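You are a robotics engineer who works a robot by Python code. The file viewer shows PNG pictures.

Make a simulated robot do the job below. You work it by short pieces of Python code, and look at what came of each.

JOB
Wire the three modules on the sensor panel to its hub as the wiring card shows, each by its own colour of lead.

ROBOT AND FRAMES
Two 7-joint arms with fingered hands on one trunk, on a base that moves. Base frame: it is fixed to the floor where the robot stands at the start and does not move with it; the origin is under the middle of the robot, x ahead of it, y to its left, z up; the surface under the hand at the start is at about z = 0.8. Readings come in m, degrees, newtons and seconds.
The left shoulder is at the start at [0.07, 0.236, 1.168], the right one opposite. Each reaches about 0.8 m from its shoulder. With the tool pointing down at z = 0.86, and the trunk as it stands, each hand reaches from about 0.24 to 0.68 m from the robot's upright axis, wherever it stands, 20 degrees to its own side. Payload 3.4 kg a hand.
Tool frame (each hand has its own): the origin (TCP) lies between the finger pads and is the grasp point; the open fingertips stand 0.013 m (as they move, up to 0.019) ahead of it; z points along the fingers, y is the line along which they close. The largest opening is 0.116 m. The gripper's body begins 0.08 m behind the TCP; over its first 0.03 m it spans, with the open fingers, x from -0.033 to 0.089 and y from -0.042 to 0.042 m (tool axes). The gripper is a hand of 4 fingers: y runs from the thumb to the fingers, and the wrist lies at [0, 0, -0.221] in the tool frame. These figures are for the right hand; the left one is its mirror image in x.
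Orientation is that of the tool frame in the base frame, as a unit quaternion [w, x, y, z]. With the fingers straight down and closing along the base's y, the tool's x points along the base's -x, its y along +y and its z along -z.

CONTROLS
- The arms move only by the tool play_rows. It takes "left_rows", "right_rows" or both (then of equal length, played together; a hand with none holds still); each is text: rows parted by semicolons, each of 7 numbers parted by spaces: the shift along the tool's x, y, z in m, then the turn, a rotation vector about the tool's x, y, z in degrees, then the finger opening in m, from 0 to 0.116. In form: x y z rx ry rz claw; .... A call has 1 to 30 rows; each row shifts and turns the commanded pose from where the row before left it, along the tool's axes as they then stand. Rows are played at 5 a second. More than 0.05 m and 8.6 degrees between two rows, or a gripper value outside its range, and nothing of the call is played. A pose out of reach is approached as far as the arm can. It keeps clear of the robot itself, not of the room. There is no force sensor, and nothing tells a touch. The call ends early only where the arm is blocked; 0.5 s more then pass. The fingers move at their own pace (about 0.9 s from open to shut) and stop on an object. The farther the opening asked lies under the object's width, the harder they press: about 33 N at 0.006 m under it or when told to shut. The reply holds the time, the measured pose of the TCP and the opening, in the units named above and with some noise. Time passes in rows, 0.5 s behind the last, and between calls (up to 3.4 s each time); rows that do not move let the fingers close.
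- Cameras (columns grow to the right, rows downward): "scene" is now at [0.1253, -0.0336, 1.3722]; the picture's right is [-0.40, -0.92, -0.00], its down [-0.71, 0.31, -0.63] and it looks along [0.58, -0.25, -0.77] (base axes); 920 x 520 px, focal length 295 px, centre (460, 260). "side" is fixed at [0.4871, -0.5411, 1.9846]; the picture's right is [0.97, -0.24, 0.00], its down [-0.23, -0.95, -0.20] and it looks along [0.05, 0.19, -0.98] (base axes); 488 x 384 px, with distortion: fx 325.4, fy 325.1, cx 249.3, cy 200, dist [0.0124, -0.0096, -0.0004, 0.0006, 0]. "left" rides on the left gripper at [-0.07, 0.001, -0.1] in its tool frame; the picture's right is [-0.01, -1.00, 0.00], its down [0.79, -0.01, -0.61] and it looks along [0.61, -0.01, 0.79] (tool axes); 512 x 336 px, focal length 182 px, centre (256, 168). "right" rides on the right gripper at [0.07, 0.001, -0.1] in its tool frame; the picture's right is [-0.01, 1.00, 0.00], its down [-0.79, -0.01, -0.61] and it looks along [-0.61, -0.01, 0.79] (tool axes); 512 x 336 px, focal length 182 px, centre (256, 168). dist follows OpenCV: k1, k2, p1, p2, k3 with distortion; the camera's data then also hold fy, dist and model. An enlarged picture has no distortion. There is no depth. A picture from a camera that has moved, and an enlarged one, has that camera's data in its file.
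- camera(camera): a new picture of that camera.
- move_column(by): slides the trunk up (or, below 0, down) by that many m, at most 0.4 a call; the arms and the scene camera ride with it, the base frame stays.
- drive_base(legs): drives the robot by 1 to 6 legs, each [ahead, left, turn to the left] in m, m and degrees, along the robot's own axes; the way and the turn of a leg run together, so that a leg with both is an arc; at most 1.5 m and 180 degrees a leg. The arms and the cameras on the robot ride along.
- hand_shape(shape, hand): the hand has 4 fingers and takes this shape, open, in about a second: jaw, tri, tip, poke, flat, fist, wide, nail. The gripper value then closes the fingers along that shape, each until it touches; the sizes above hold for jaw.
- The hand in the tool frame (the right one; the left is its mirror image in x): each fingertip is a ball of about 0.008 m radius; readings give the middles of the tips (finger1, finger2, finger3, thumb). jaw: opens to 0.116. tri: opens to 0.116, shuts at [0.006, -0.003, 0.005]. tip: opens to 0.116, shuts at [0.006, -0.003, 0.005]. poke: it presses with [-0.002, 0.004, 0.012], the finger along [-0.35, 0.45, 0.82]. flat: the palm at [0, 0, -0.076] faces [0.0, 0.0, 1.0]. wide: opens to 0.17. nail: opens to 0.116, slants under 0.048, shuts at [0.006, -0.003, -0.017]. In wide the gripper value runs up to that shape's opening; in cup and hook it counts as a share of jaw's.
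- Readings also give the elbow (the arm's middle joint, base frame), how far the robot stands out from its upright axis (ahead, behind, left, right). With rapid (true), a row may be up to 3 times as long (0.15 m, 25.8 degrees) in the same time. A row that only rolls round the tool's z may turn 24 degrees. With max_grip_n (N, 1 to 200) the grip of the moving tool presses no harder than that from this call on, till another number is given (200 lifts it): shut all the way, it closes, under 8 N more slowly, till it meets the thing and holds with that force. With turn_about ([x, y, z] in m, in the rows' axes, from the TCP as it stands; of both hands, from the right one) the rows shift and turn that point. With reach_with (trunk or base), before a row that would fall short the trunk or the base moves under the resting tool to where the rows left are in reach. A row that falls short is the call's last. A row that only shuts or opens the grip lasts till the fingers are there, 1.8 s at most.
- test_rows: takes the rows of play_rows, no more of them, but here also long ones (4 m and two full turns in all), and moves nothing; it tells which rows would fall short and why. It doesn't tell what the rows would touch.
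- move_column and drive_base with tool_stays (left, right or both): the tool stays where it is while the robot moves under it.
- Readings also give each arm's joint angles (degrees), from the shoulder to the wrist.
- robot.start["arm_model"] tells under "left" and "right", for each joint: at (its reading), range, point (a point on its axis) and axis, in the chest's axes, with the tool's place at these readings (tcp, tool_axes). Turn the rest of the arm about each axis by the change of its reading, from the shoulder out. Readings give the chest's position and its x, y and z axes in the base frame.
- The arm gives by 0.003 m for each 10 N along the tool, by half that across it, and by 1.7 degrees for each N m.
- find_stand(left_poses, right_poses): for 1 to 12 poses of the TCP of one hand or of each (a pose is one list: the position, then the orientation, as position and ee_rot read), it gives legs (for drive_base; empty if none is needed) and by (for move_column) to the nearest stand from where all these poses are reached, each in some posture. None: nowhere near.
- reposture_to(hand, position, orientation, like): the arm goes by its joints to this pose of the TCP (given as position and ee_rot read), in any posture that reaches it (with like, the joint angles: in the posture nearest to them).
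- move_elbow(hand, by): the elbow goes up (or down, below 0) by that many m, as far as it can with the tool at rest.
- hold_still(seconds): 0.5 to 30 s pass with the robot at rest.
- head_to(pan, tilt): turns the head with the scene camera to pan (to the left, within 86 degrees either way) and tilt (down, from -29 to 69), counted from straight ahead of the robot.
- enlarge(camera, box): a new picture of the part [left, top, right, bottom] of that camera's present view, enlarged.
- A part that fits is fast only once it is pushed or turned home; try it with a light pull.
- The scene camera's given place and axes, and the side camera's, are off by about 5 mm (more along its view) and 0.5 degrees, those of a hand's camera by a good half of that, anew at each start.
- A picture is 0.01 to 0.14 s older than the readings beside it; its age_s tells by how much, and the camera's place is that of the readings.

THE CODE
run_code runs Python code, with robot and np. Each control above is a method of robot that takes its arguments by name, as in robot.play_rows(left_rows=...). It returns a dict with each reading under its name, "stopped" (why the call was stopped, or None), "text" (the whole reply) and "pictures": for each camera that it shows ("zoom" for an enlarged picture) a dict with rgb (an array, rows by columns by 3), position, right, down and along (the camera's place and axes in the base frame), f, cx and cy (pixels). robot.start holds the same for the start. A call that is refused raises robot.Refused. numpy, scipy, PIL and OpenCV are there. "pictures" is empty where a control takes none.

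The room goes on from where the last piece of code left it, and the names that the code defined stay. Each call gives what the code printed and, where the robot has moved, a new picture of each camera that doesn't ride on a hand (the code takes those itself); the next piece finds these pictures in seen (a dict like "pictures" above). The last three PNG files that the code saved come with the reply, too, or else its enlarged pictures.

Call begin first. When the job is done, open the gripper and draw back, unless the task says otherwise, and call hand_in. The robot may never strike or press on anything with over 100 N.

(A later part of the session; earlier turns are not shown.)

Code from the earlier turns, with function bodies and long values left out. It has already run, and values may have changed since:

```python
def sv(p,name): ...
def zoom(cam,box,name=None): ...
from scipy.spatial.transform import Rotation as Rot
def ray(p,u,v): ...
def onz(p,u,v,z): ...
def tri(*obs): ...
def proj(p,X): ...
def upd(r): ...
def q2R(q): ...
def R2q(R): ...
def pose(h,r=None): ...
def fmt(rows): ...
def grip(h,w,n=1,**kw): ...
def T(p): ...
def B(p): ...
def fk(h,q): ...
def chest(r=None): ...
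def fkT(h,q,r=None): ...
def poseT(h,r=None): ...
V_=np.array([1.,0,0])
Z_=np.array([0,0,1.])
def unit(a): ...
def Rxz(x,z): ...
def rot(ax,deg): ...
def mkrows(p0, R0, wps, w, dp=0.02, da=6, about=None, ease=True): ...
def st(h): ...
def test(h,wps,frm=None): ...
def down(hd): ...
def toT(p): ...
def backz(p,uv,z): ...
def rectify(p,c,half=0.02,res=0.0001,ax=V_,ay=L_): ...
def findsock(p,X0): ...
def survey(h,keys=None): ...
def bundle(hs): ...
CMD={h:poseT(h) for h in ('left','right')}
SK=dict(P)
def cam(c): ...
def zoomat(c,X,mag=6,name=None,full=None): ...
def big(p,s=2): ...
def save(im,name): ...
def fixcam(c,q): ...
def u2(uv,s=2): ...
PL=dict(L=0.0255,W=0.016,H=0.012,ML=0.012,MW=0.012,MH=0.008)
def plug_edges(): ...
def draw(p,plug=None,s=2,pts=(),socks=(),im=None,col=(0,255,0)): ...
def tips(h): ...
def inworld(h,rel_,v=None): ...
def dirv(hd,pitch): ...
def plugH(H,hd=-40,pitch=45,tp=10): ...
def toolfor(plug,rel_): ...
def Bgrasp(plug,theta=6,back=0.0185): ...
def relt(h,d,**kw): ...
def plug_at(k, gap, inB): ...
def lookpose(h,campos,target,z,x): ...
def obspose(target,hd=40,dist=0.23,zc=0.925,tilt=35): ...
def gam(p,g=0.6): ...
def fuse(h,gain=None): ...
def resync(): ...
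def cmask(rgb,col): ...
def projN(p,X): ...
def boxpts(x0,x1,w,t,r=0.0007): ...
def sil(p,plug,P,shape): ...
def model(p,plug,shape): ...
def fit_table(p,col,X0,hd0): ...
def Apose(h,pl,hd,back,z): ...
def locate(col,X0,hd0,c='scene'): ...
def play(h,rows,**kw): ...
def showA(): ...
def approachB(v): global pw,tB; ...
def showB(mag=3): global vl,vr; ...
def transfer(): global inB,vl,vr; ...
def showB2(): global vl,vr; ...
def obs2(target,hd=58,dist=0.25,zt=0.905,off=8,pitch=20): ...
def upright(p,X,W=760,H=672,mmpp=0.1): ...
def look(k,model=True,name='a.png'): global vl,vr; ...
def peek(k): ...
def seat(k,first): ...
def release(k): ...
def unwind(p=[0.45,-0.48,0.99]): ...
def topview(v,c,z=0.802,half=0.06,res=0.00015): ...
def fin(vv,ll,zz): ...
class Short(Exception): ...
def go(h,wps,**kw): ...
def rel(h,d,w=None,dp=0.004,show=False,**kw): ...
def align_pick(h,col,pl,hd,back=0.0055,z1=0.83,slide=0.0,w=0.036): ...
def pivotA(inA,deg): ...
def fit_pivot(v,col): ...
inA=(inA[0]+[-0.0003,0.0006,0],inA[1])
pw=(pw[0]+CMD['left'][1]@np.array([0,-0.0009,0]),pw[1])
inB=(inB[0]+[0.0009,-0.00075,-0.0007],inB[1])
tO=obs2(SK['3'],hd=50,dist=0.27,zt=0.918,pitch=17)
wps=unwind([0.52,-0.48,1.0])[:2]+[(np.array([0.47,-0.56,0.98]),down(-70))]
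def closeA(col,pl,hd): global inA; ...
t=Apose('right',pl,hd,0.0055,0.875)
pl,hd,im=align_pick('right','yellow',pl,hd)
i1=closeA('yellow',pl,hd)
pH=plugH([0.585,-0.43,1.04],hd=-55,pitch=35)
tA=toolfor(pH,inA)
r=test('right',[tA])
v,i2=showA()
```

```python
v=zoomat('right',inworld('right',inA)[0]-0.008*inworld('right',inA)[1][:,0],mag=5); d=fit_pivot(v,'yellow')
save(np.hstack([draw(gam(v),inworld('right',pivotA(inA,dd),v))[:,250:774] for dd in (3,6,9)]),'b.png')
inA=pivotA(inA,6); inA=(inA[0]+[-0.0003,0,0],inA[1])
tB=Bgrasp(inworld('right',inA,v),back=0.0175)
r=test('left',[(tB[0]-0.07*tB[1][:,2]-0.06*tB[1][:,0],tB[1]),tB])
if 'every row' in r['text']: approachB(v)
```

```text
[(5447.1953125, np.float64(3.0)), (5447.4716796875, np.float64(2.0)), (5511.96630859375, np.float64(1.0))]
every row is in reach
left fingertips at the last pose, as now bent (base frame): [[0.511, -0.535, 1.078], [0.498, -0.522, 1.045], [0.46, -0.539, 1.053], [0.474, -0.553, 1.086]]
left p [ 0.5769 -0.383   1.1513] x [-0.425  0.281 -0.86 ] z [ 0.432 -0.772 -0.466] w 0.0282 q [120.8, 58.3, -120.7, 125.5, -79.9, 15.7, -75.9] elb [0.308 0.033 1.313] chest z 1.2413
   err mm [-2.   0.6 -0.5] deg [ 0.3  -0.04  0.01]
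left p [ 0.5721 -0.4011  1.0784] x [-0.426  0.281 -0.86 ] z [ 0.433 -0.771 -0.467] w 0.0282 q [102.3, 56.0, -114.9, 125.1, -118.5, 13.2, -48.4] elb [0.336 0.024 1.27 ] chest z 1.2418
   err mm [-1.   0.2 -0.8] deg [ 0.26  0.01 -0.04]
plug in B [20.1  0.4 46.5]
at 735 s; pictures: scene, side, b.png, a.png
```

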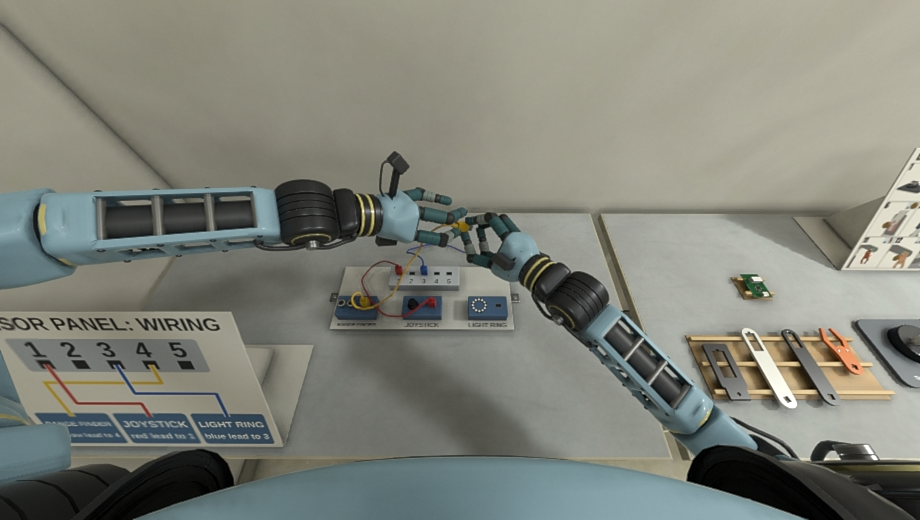

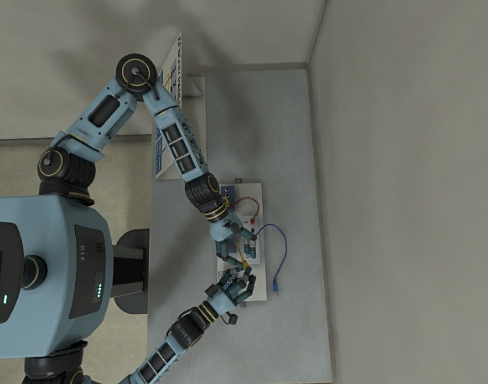

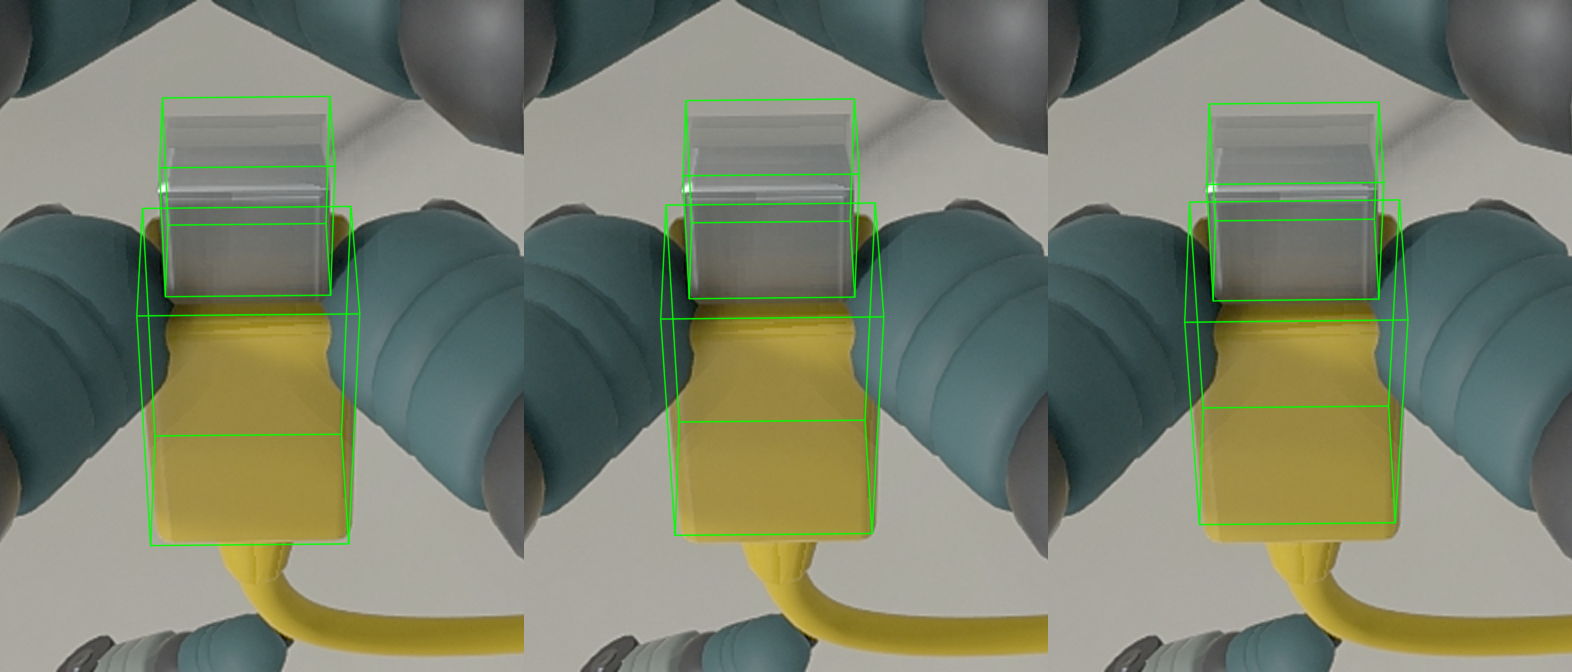

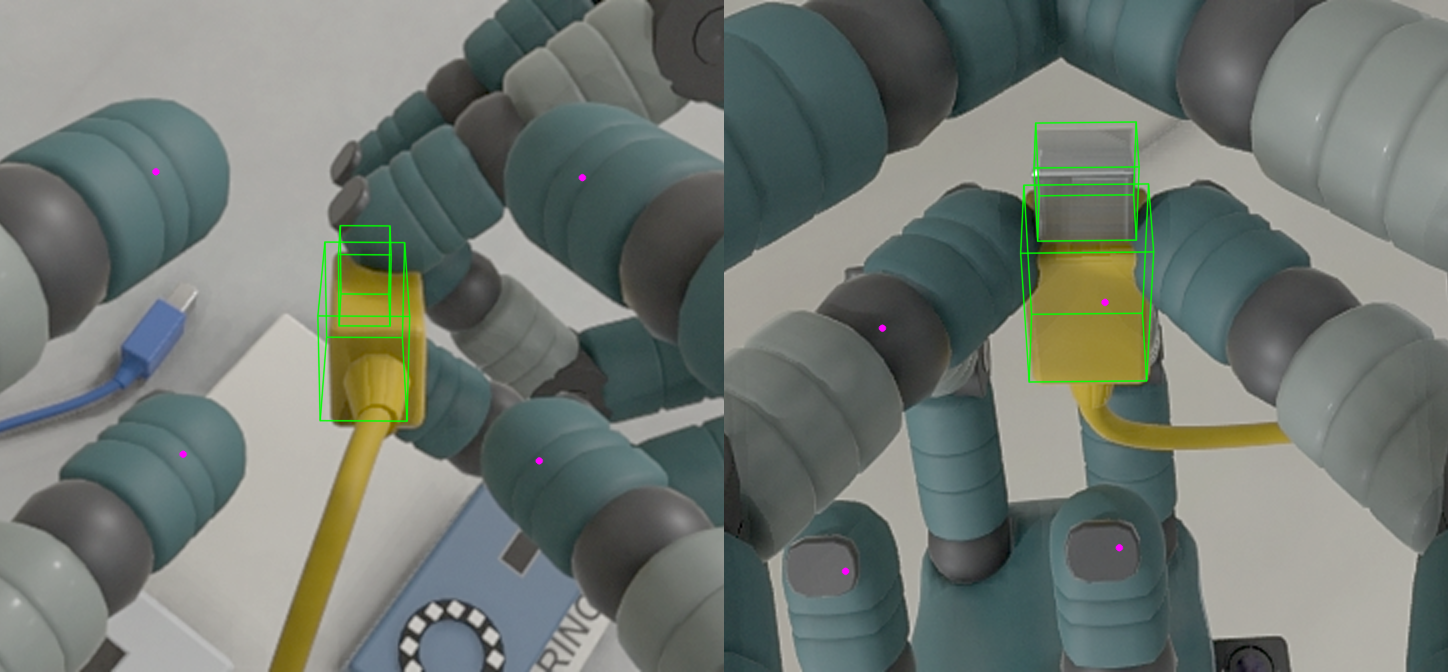

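```python
pw=(pw[0]+CMD['left'][1]@np.array([0.0005,-0.0018,-0.0006]),pw[1])
relt('left',[-0.0002,-0.0018,0.0248],dp=0.006); upd(robot.hold_still(seconds=0.5)); showB()
```

```text
plug in B [20.3  1.  21.4]
at 740 s; pictures: scene, side, a.png
```

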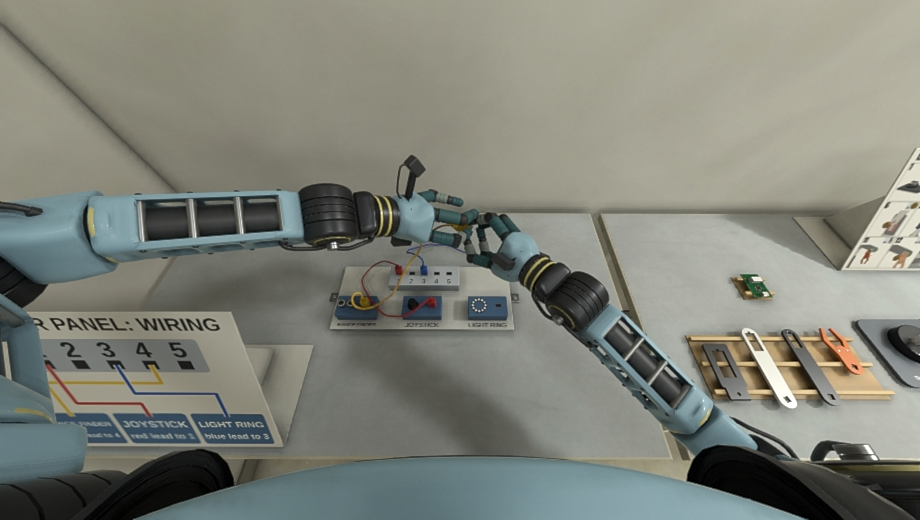

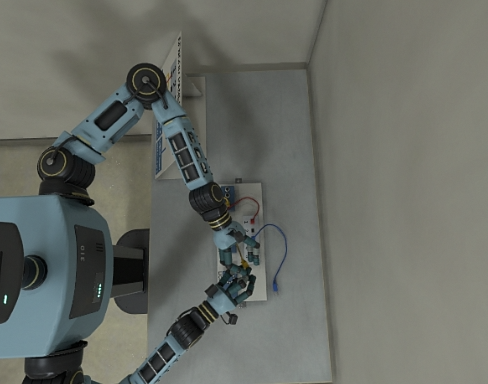

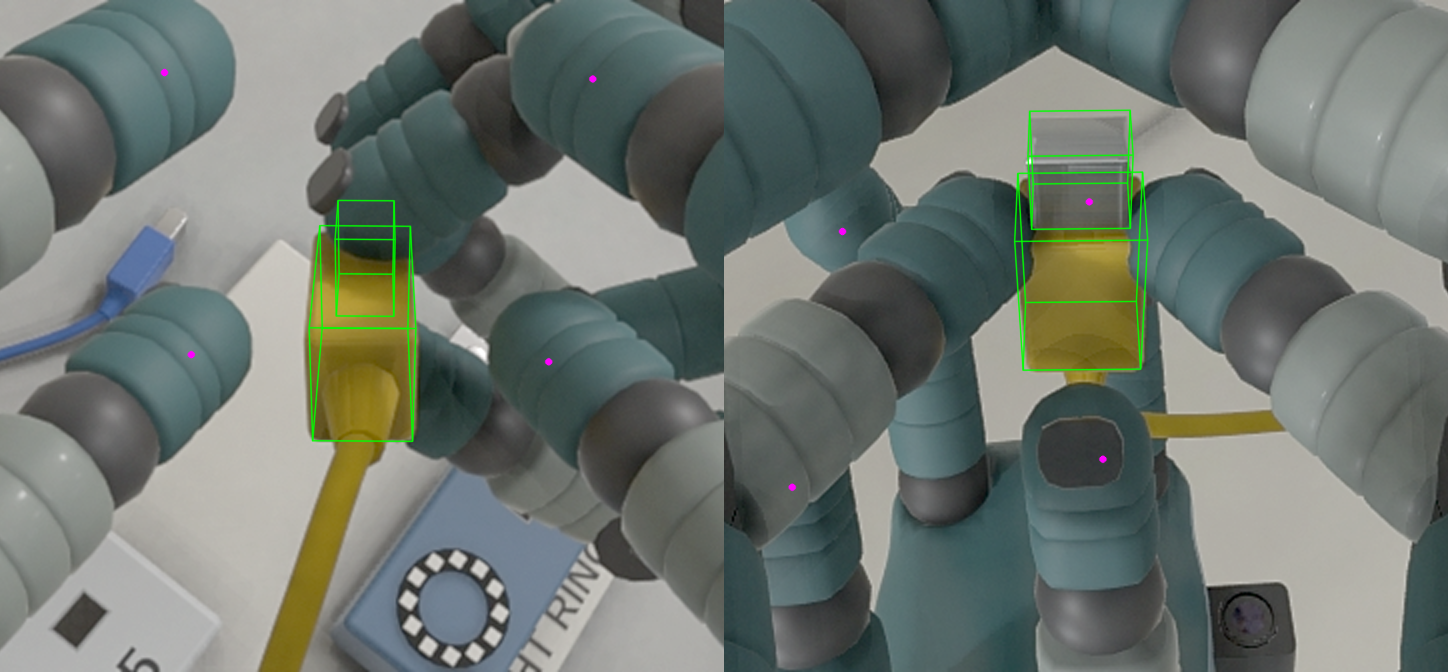

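```python
relt('left',[-0.0005,0.0009,0.0007]); vl=cam('left'); transfer()
```

```text
0.0033 [[-0.0186, 0.0051, 0.0042], [0.0185, 0.012, 0.0035], [0.0187, -0.0106, 0.0043], [-0.0189, -0.0036, 0.0028]]
inB [20.6773  0.0595 20.5148] [[ 0.106 -0.994  0.004]
 [ 0.003 -0.004 -1.   ]
 [ 0.994  0.106  0.003]]
at 751 s; pictures: scene, side, a.png
```

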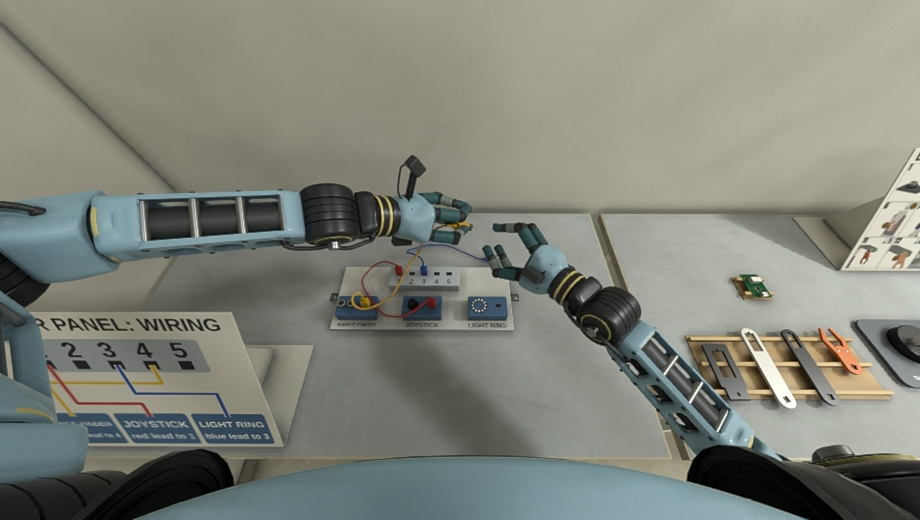

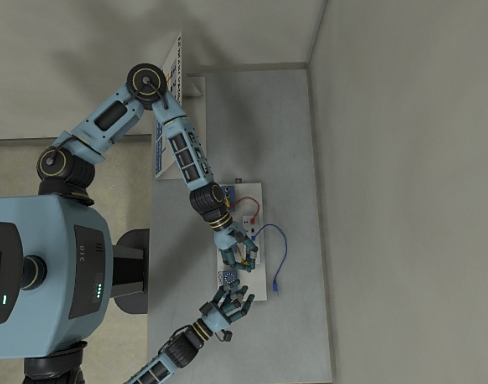

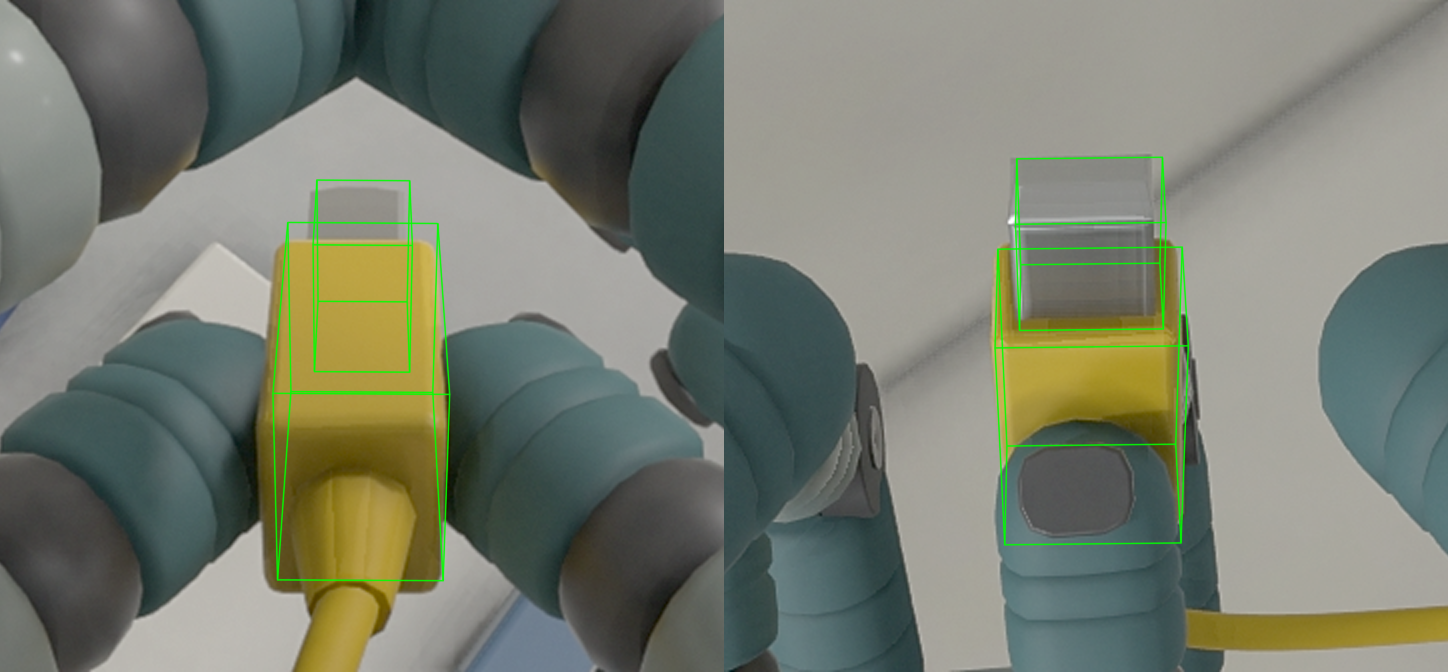

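```python
inB=(inB[0]+[0.0005,0.00065,-0.0009],inB[1])
relt('right',[0,0,-0.03],dp=0.015); rel('right',[0,-0.06,0],dp=0.02)
tI=toolfor(plug_at('4',0.02,inB),inB)
go('left',[(np.array([0.55,-0.41,1.01]),rot(Z_,15)@tI[1]),(np.array([0.55,-0.40,0.94]),rot(Z_,10)@tI[1])],dp=0.012,da=5)
vl=zoomat('left',inworld('left',inB)[0],mag=1.5); i1=big(gam(vl),1.5)
go('left',[(tI[0]+[-0.015,-0.005,0.015],tI[1]),tI],dp=0.008)
vl=zoomat('left',inworld('left',inB)[0],mag=1.5); i2=draw(gam(vl),None,socks=[SK['4']],s=1.5); save(np.hstack([i1,i2]),'a.png')
zoomat('scene',[0.55,-0.30,0.87],mag=3.5,name='b.png'); zoomat('side',[0.55,-0.30,0.87],mag=4,name='c.png');
```

```text
left p [ 0.5495 -0.401   0.9407] x [-0.182  0.978 -0.102] z [ 0.014 -0.101 -0.995] w 0.0033 q [106.0, 15.7, -123.2, 95.4, -74.0, 55.1, -99.9] elb [ 0.43  -0.132  1.304] chest z 1.2427
   err mm [-0.5 -1.   0.7] deg [ 0.03  0.27 -0.3 ]
left p [ 0.6048 -0.3814  0.8941] x [-0.007  0.995 -0.104] z [-0.004 -0.104 -0.995] w 0.0033 q [95.6, 13.7, -121.9, 77.6, -72.9, 56.7, -123.5] elb [ 0.435 -0.143  1.257] chest z 1.2427
   err mm [-0.   0.3 -1.7] deg [ 0.09  0.13 -0.14]
at 762 s; pictures: scene, side, a.png, b.png, c.png
```

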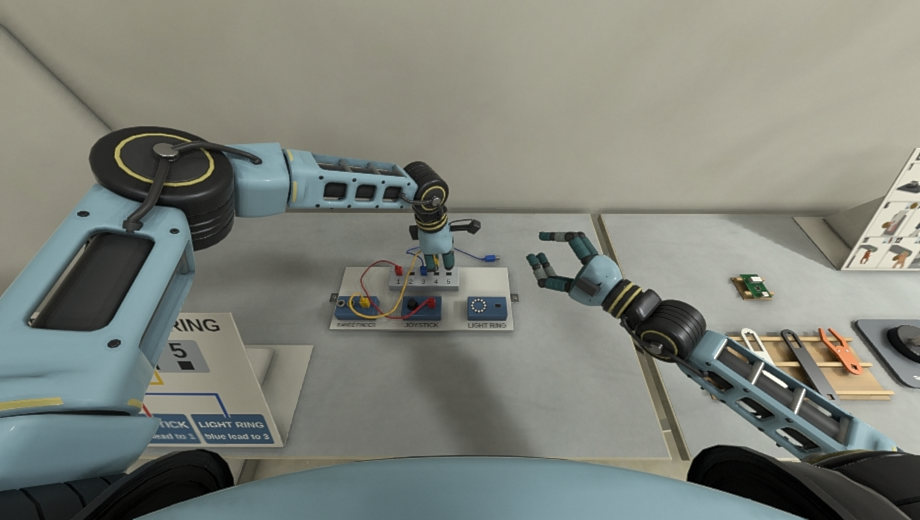

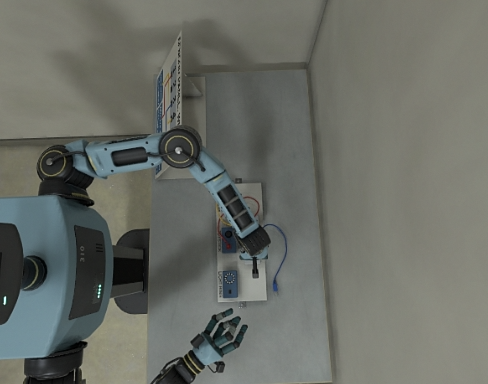

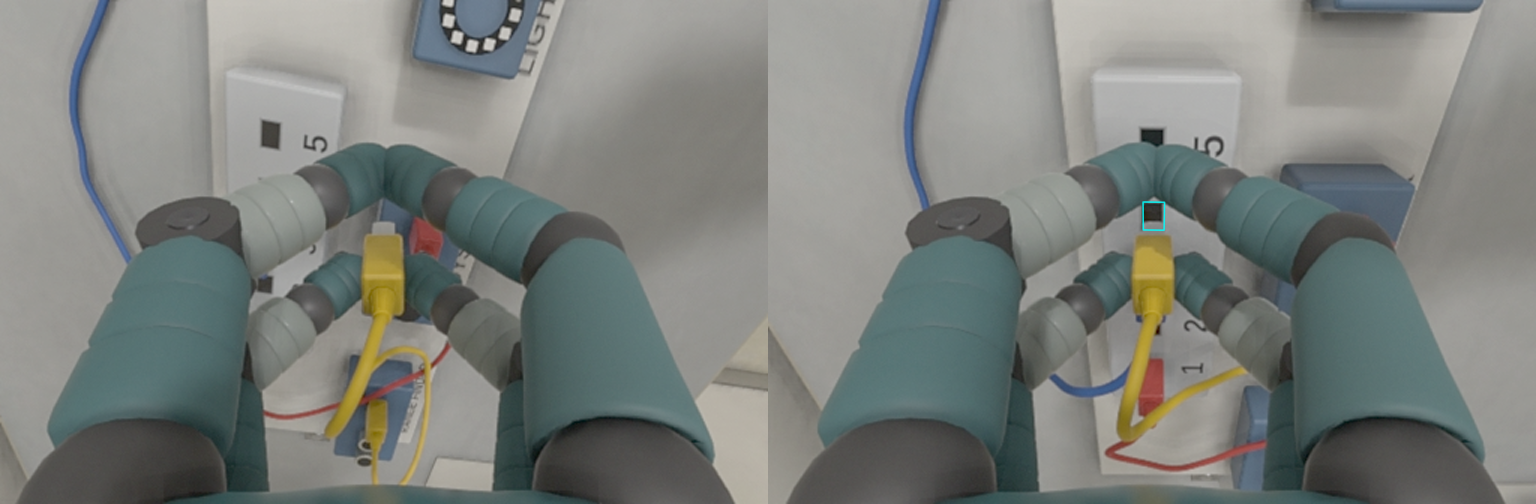

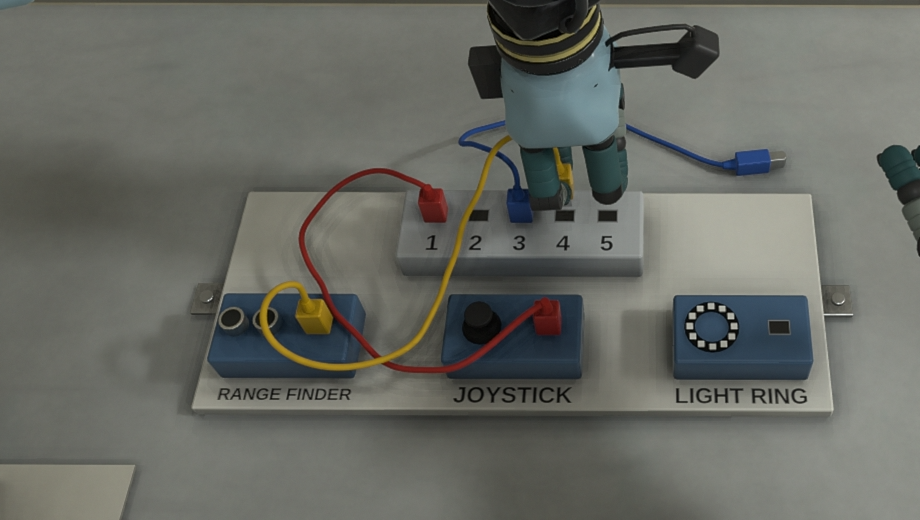

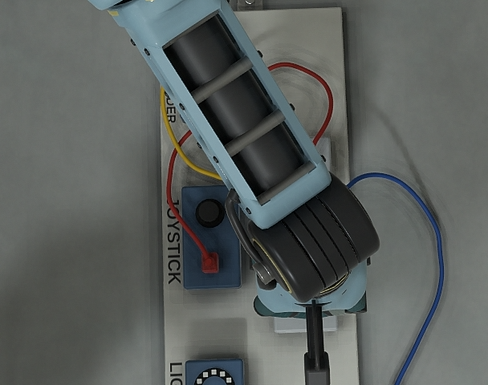

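```python
tO=obs2(SK['4'],hd=50,dist=0.27,zt=0.918,pitch=17); print(tO[0])
wpsO=[(tO[0]+[0.05,-0.04,0.06],tO[1]),tO]
r=test('right',wpsO); st('right')
if 'every row' in r['text']:
    go('right',wpsO[0]); go('right',wpsO[1],dp=0.012)
    rel('left',[0,0,-0.016],dp=0.003); upd(robot.hold_still(seconds=0.5))
    look('4',name='a.png'); look('4',model=False,name='b.png')
```

```text
[ 0.4549 -0.4548  0.918 ]
every row is in reach
right fingertips at the last pose, as now bent (base frame): [[0.358, -0.559, 0.894], [0.338, -0.526, 0.894], [0.35, -0.519, 0.936], [0.369, -0.552, 0.936]]
right p [ 0.5465 -0.5716  1.0267] x [ 0.476 -0.671 -0.568] z [ 0.75   0.647 -0.136] w 0.0274 q [-27.1, 60.0, -7.0, 133.1, -129.4, 2.4, 29.7] elb [ 0.138 -0.898  1.105] chest z 1.2427
right p [ 0.5048 -0.4946  0.9785] x [ 0.665 -0.747 -0.007] z [ 0.713  0.638 -0.289] w 0.0274 q [-26.3, 35.7, -17.6, 137.3, -149.5, 25.2, -8.9] elb [ 0.096 -0.818  1.028] chest z 1.2427
   err mm [-0.1  0.2  0.5] deg [0.21 0.17 0.48]
right p [ 0.4557 -0.4553  0.9182] x [ 0.665 -0.747 -0.007] z [ 0.713  0.638 -0.289] w 0.0274 q [-37.2, 22.7, -22.8, 130.5, -145.8, 17.3, -32.8] elb [ 0.038 -0.758  1.022] chest z 1.2439
   err mm [ 0.8 -0.5  0.2] deg [0.21 0.17 0.48]
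tip-socket mm [-0.9  0.5  3. ] axis [ 0.002  0.001 -1.   ] w [ 0.004 -1.    -0.001] cmd [ 0.6048 -0.3816  0.8796] meas [ 0.6035 -0.3804  0.8785] obs right [ 0.77 -0.64  0.  ]
tip-socket mm [-0.9  0.5  3. ] axis [ 0.002  0.001 -1.   ] w [ 0.004 -1.    -0.001] cmd [ 0.6048 -0.3816  0.8796] meas [ 0.6035 -0.3804  0.8785] obs right [ 0.77 -0.64  0.  ]
at 769 s; pictures: scene, side, a.png, b.png
```

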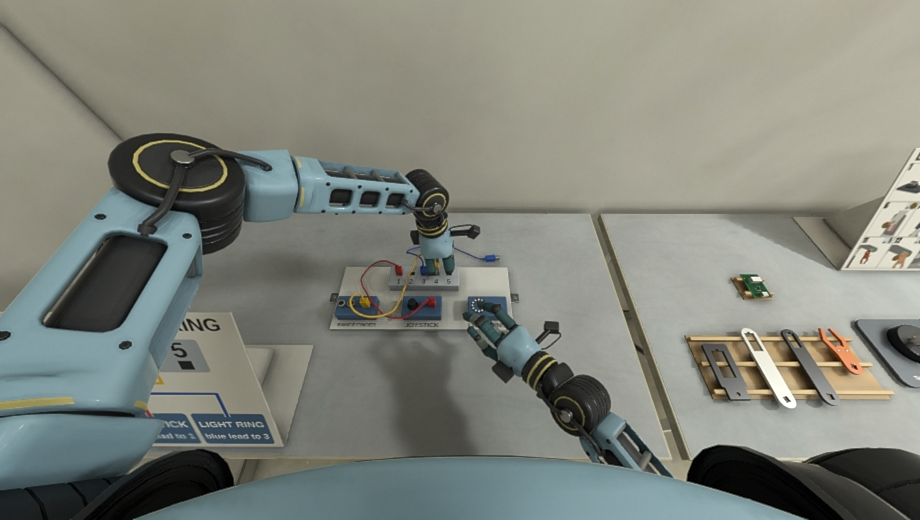

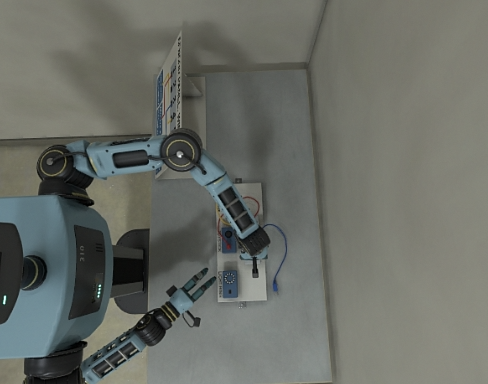

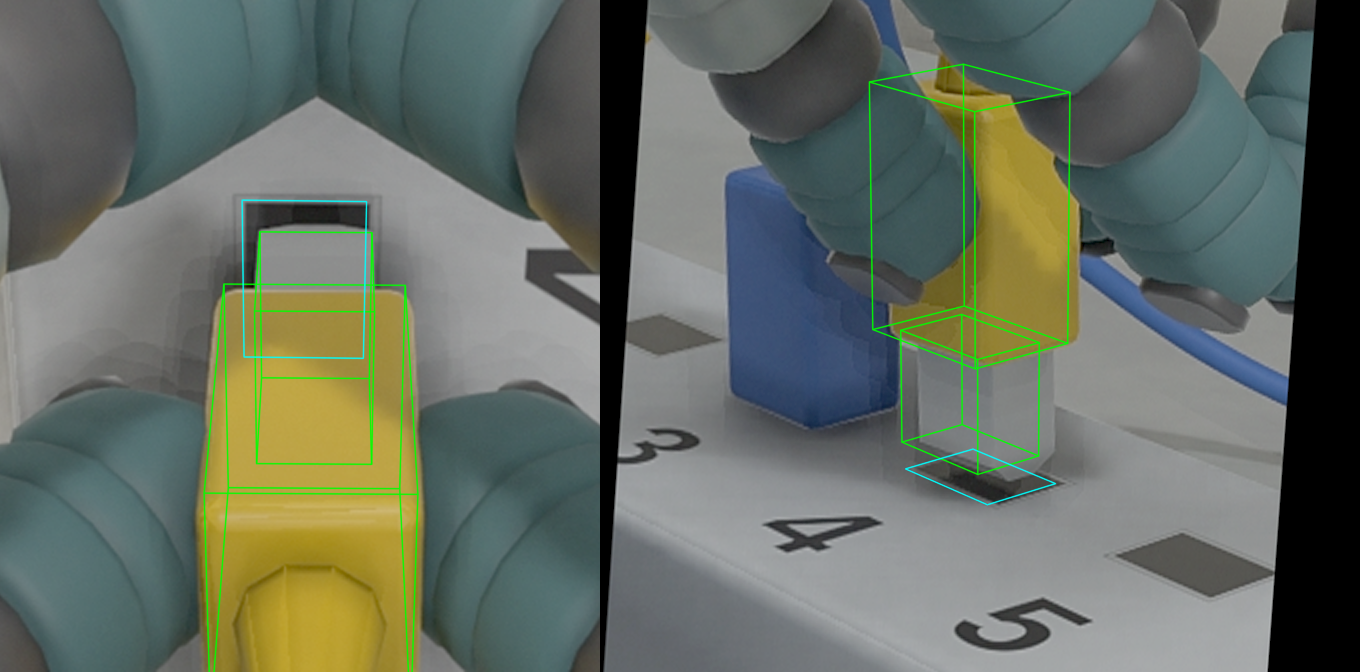

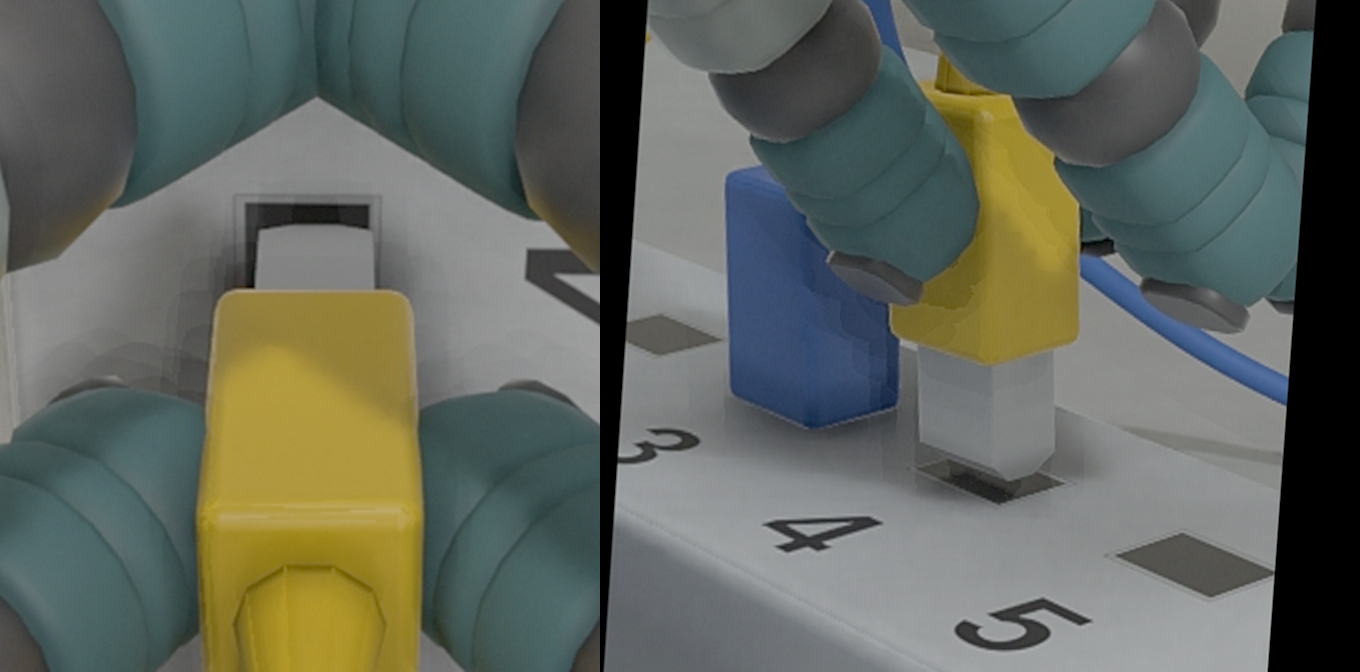

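```python
rel('left',[0.0006,-0.0001,-0.001],dp=0.001)
rel('left',[0,0,-0.007],dp=0.001)
print(CMD['left'][0]); st('left')
look('4',model=False)
```

```text
[ 0.6054 -0.3817  0.8716]
left p [ 0.6038 -0.3806  0.8725] x [-0.007  0.995 -0.104] z [-0.002 -0.104 -0.995] w 0.0033 q [93.2, 11.9, -123.5, 74.7, -72.9, 54.6, -124.5] elb [ 0.438 -0.15   1.242] chest z 1.2437
tip-socket mm [ 0.1  0.7 -3.7] axis [ 0.003  0.004 -1.   ] w [ 0.003 -1.    -0.004] cmd [ 0.6054 -0.3817  0.8716] meas [ 0.6038 -0.3806  0.8725] obs right [ 0.77 -0.64  0.  ]
at 772 s; pictures: scene, side, a.png
```

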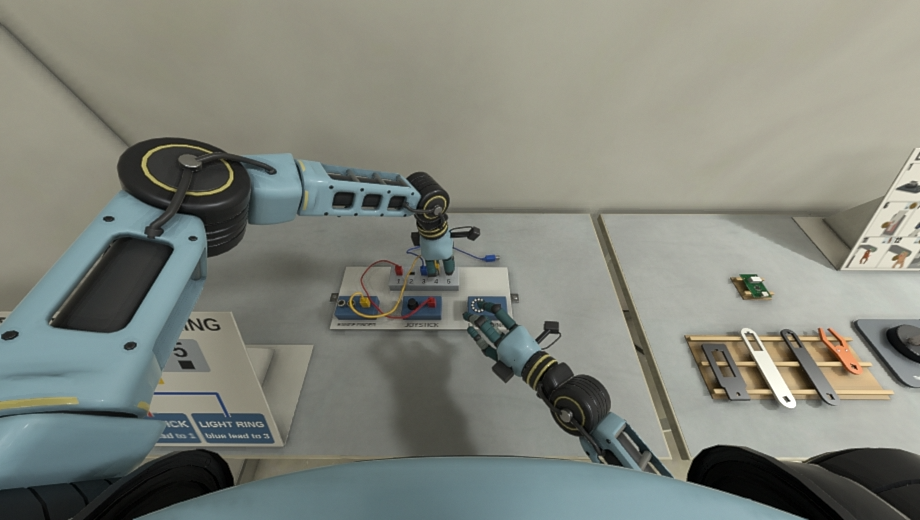

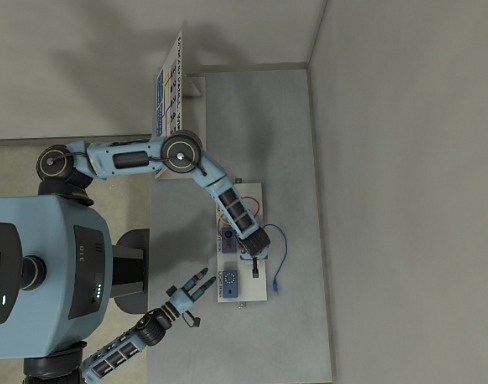

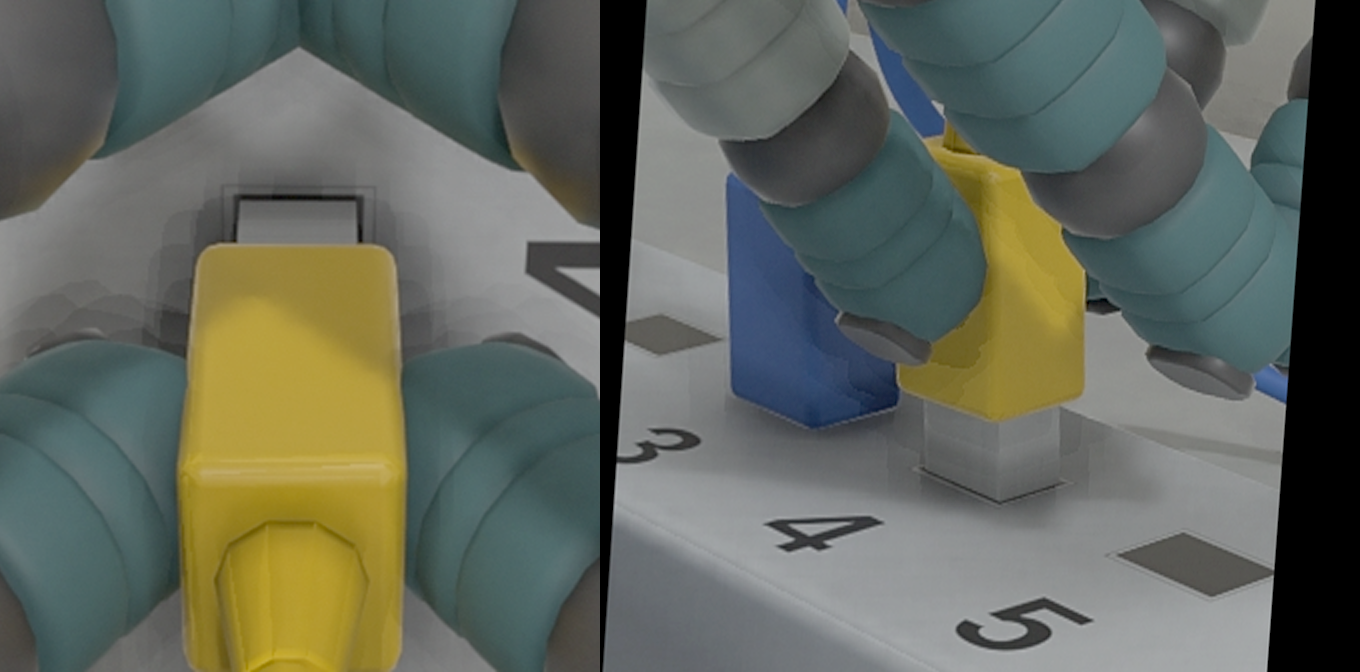

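```python
import inspect
seat('4',0.008)
```

```text
left p [ 0.6044 -0.3808  0.8685] x [-0.007  0.995 -0.1  ] z [-0.001 -0.1   -0.995] w 0.0039 q [92.4, 11.5, -123.7, 73.7, -73.1, 54.4, -124.8] elb [ 0.438 -0.154  1.24 ] chest z 1.2431
   err mm [-1.1  1.   4.9] deg [-0.14  0.38 -0.11]
left p [ 0.6038 -0.3803  0.8632] x [-0.009  0.995 -0.1  ] z [-0.    -0.1   -0.995] w 0.0039 q [91.8, 11.2, -123.7, 73.1, -73.3, 54.1, -124.9] elb [ 0.436 -0.15   1.235] chest z 1.2431
   err mm [-1.7  1.5  3.1] deg [-0.15  0.38 -0.27]
cmd z 0.8601 meas z 0.8632 0.0039
left p [ 0.6047 -0.381   0.8627] x [-0.007  0.995 -0.098] z [ 0.001 -0.098 -0.995] w 0.004 q [91.7, 11.1, -123.8, 72.9, -73.4, 54.0, -124.8] elb [ 0.441 -0.155  1.236] chest z 1.2431
   err mm [-0.7  0.8  5.6] deg [-0.21  0.47 -0.11]
cmd z 0.8571 meas z 0.8627 0.004
cmd z 0.8656 meas z 0.8647 0.0035
left p [ 0.6053 -0.3811  0.8632] x [-0.007  0.995 -0.1  ] z [-0.001 -0.1   -0.995] w 0.0035 q [91.7, 11.3, -123.6, 73.2, -73.5, 54.1, -124.8] elb [ 0.438 -0.155  1.237] chest z 1.2425
   err mm [-0.2  0.7  4.1] deg [-0.14  0.38 -0.11]
cmd z 0.8631 meas z 0.8636 0.0035
at 782 s; pictures: scene, side, a.png
```

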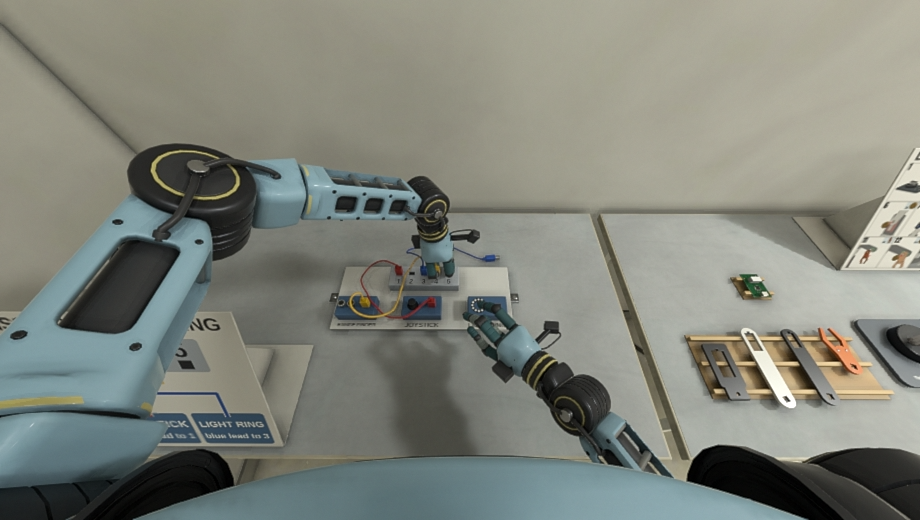

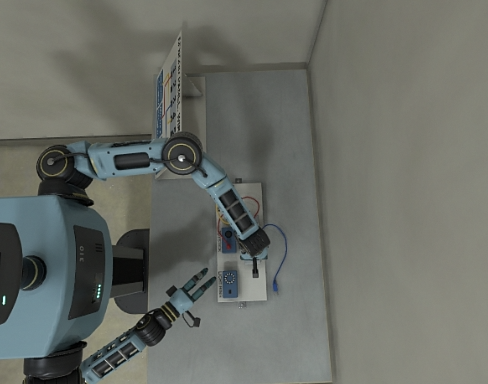

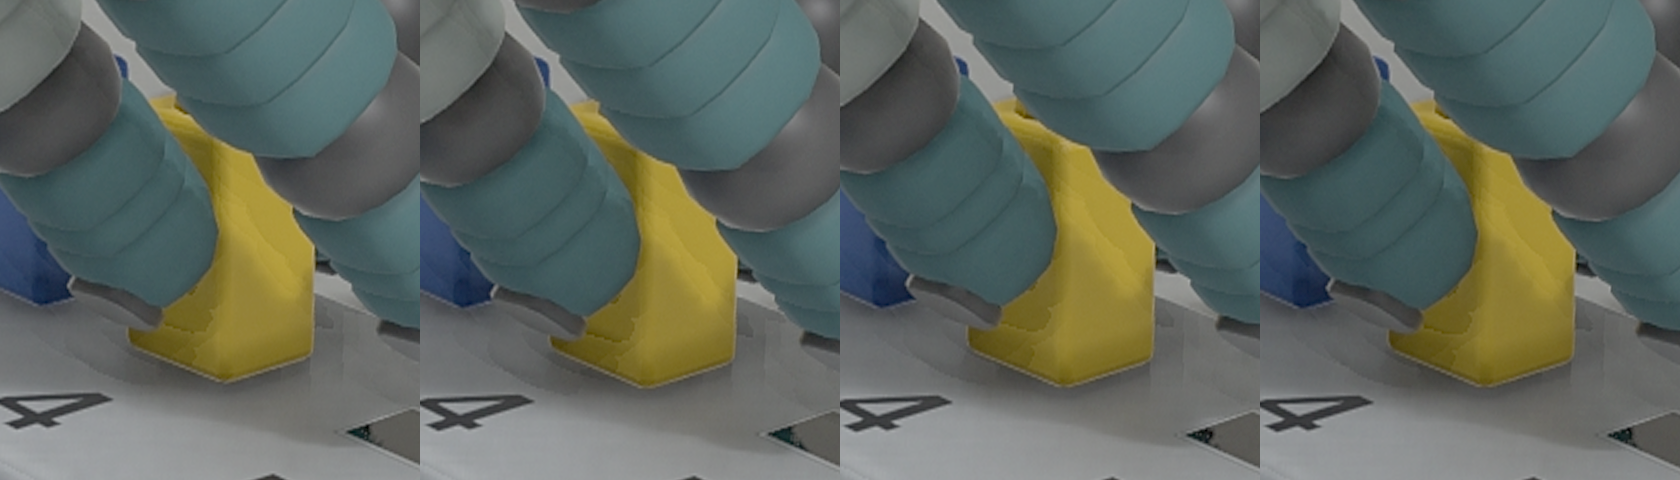

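```python
release('4')
st('left'); st('right')
```

```text
left p [ 0.6043 -0.3941  0.9531] x [-0.007  0.994 -0.105] z [-0.003 -0.105 -0.994] w 0.0265 q [102.7, 13.4, -119.8, 79.8, -68.0, 61.6, -122.8] elb [ 0.431 -0.145  1.287] chest z 1.2401
right p [ 0.4539 -0.4548  0.9174] x [ 0.665 -0.747 -0.006] z [ 0.713  0.638 -0.291] w 0.0274 q [-37.5, 22.3, -22.6, 131.3, -146.1, 18.1, -32.6] elb [ 0.038 -0.755  1.021] chest z 1.2401
at 787 s; pictures: scene, side, a.png
```

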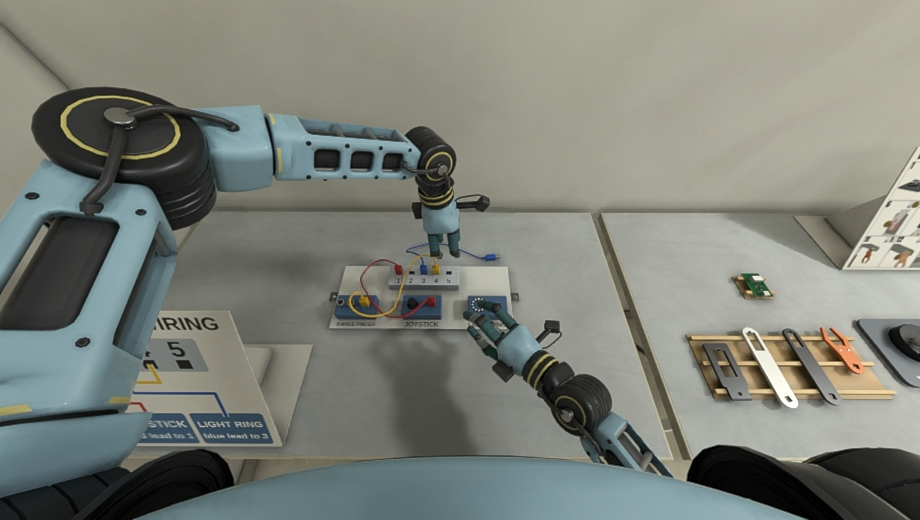

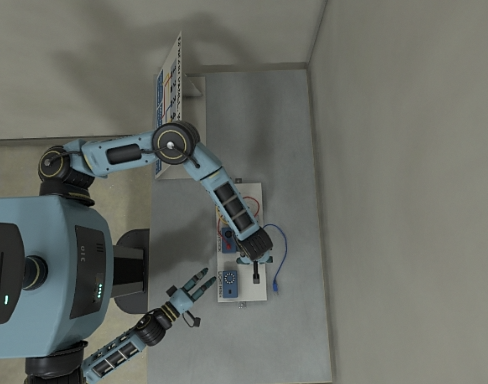

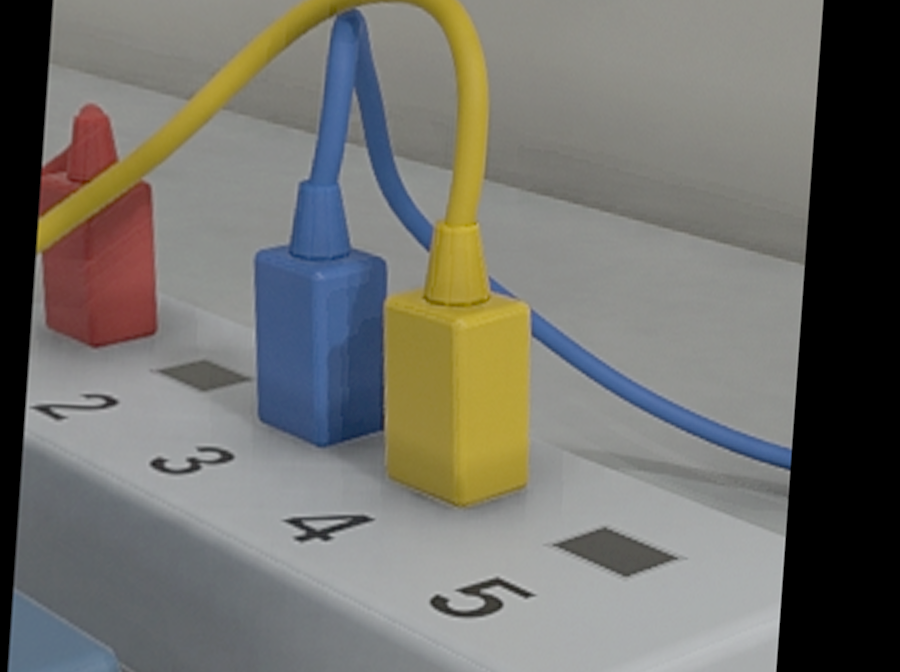

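```python
tp=(np.array([0.56,-0.20,1.15]),down(150))
r=test('left',[tp]); print(r['text'][:300])
if 'every row' in r['text']:
    go('left',tp)
st('left')
print(PL)
```

```text
every row is in reach
left fingertips at the last pose, as now bent (base frame): [[0.535, -0.31, 1.144], [0.507, -0.284, 1.145], [0.479, -0.315, 1.144], [0.507, -0.341, 1.145]]
every row is in reach
left fingertips at the last pose, as now bent (base frame): [[0.535, -0.31, 1.144], [0.507, -0.284, 1.145], [0.479, -0.315, 1.144], [0.507, -0.341, 1.145]]
left p [ 0.559  -0.1999  1.1494] x [-0.867  0.499 -0.001] z [ 0.002  0.002 -1.   ] w 0.0265 q [134.9, 45.4, -124.0, 100.8, -60.7, 85.7, -75.8] elb [ 0.321 -0.008  1.38 ] chest z 1.2447
   err mm [-1.   0.1 -0.6] deg [-0.15 -0.07 -0.06]
left p [ 0.559  -0.1999  1.1494] x [-0.867  0.499 -0.001] z [ 0.002  0.002 -1.   ] w 0.0265 q [134.9, 45.4, -124.0, 100.8, -60.7, 85.7, -75.8] elb [ 0.321 -0.008  1.38 ] chest z 1.2447
{'L': 0.0255, 'W': 0.016, 'H': 0.012, 'ML': 0.012, 'MW': 0.012, 'MH': 0.008}
at 792 s; pictures: scene, side
```

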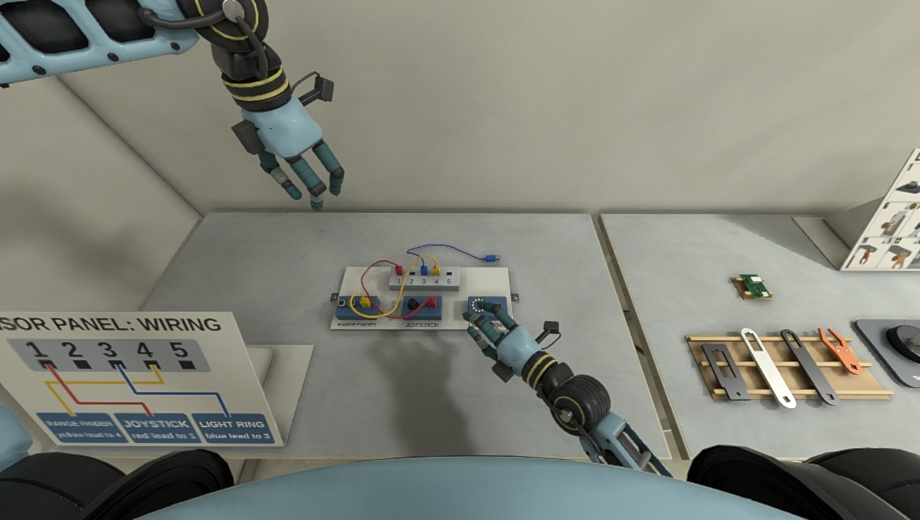

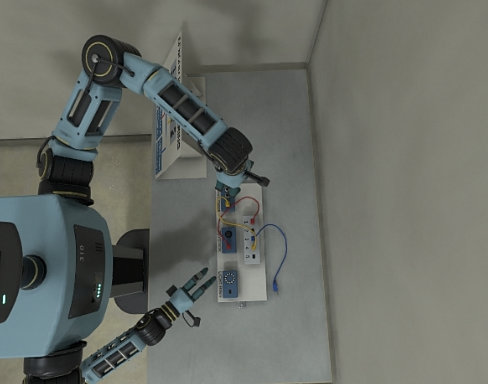

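```python
pl,hd,im=locate('blue',np.array([0.665,-0.51,0.807]),-80)
save(im,'a.png')
wps=[(tO[0]+[0.04,-0.03,0.06],tO[1])]+unwind([0.52,-0.48,1.0])[:2]+[(np.array([0.54,-0.48,1.0]),down(5)),(np.array([0.62,-0.50,0.96]),down(hd)),Apose('right',pl,hd,0.0055,0.875)]
r=test('right',wps)
```

```text
fit [ 0.6769 -0.5075  0.8058] hd -82.5 res 1.57
every row is in reach
right fingertips at the last pose, as now bent (base frame): [[0.535, -0.668, 0.872], [0.538, -0.63, 0.873], [0.581, -0.633, 0.872], [0.579, -0.671, 0.872]]
at 792 s; pictures: scene, side, a.png
```

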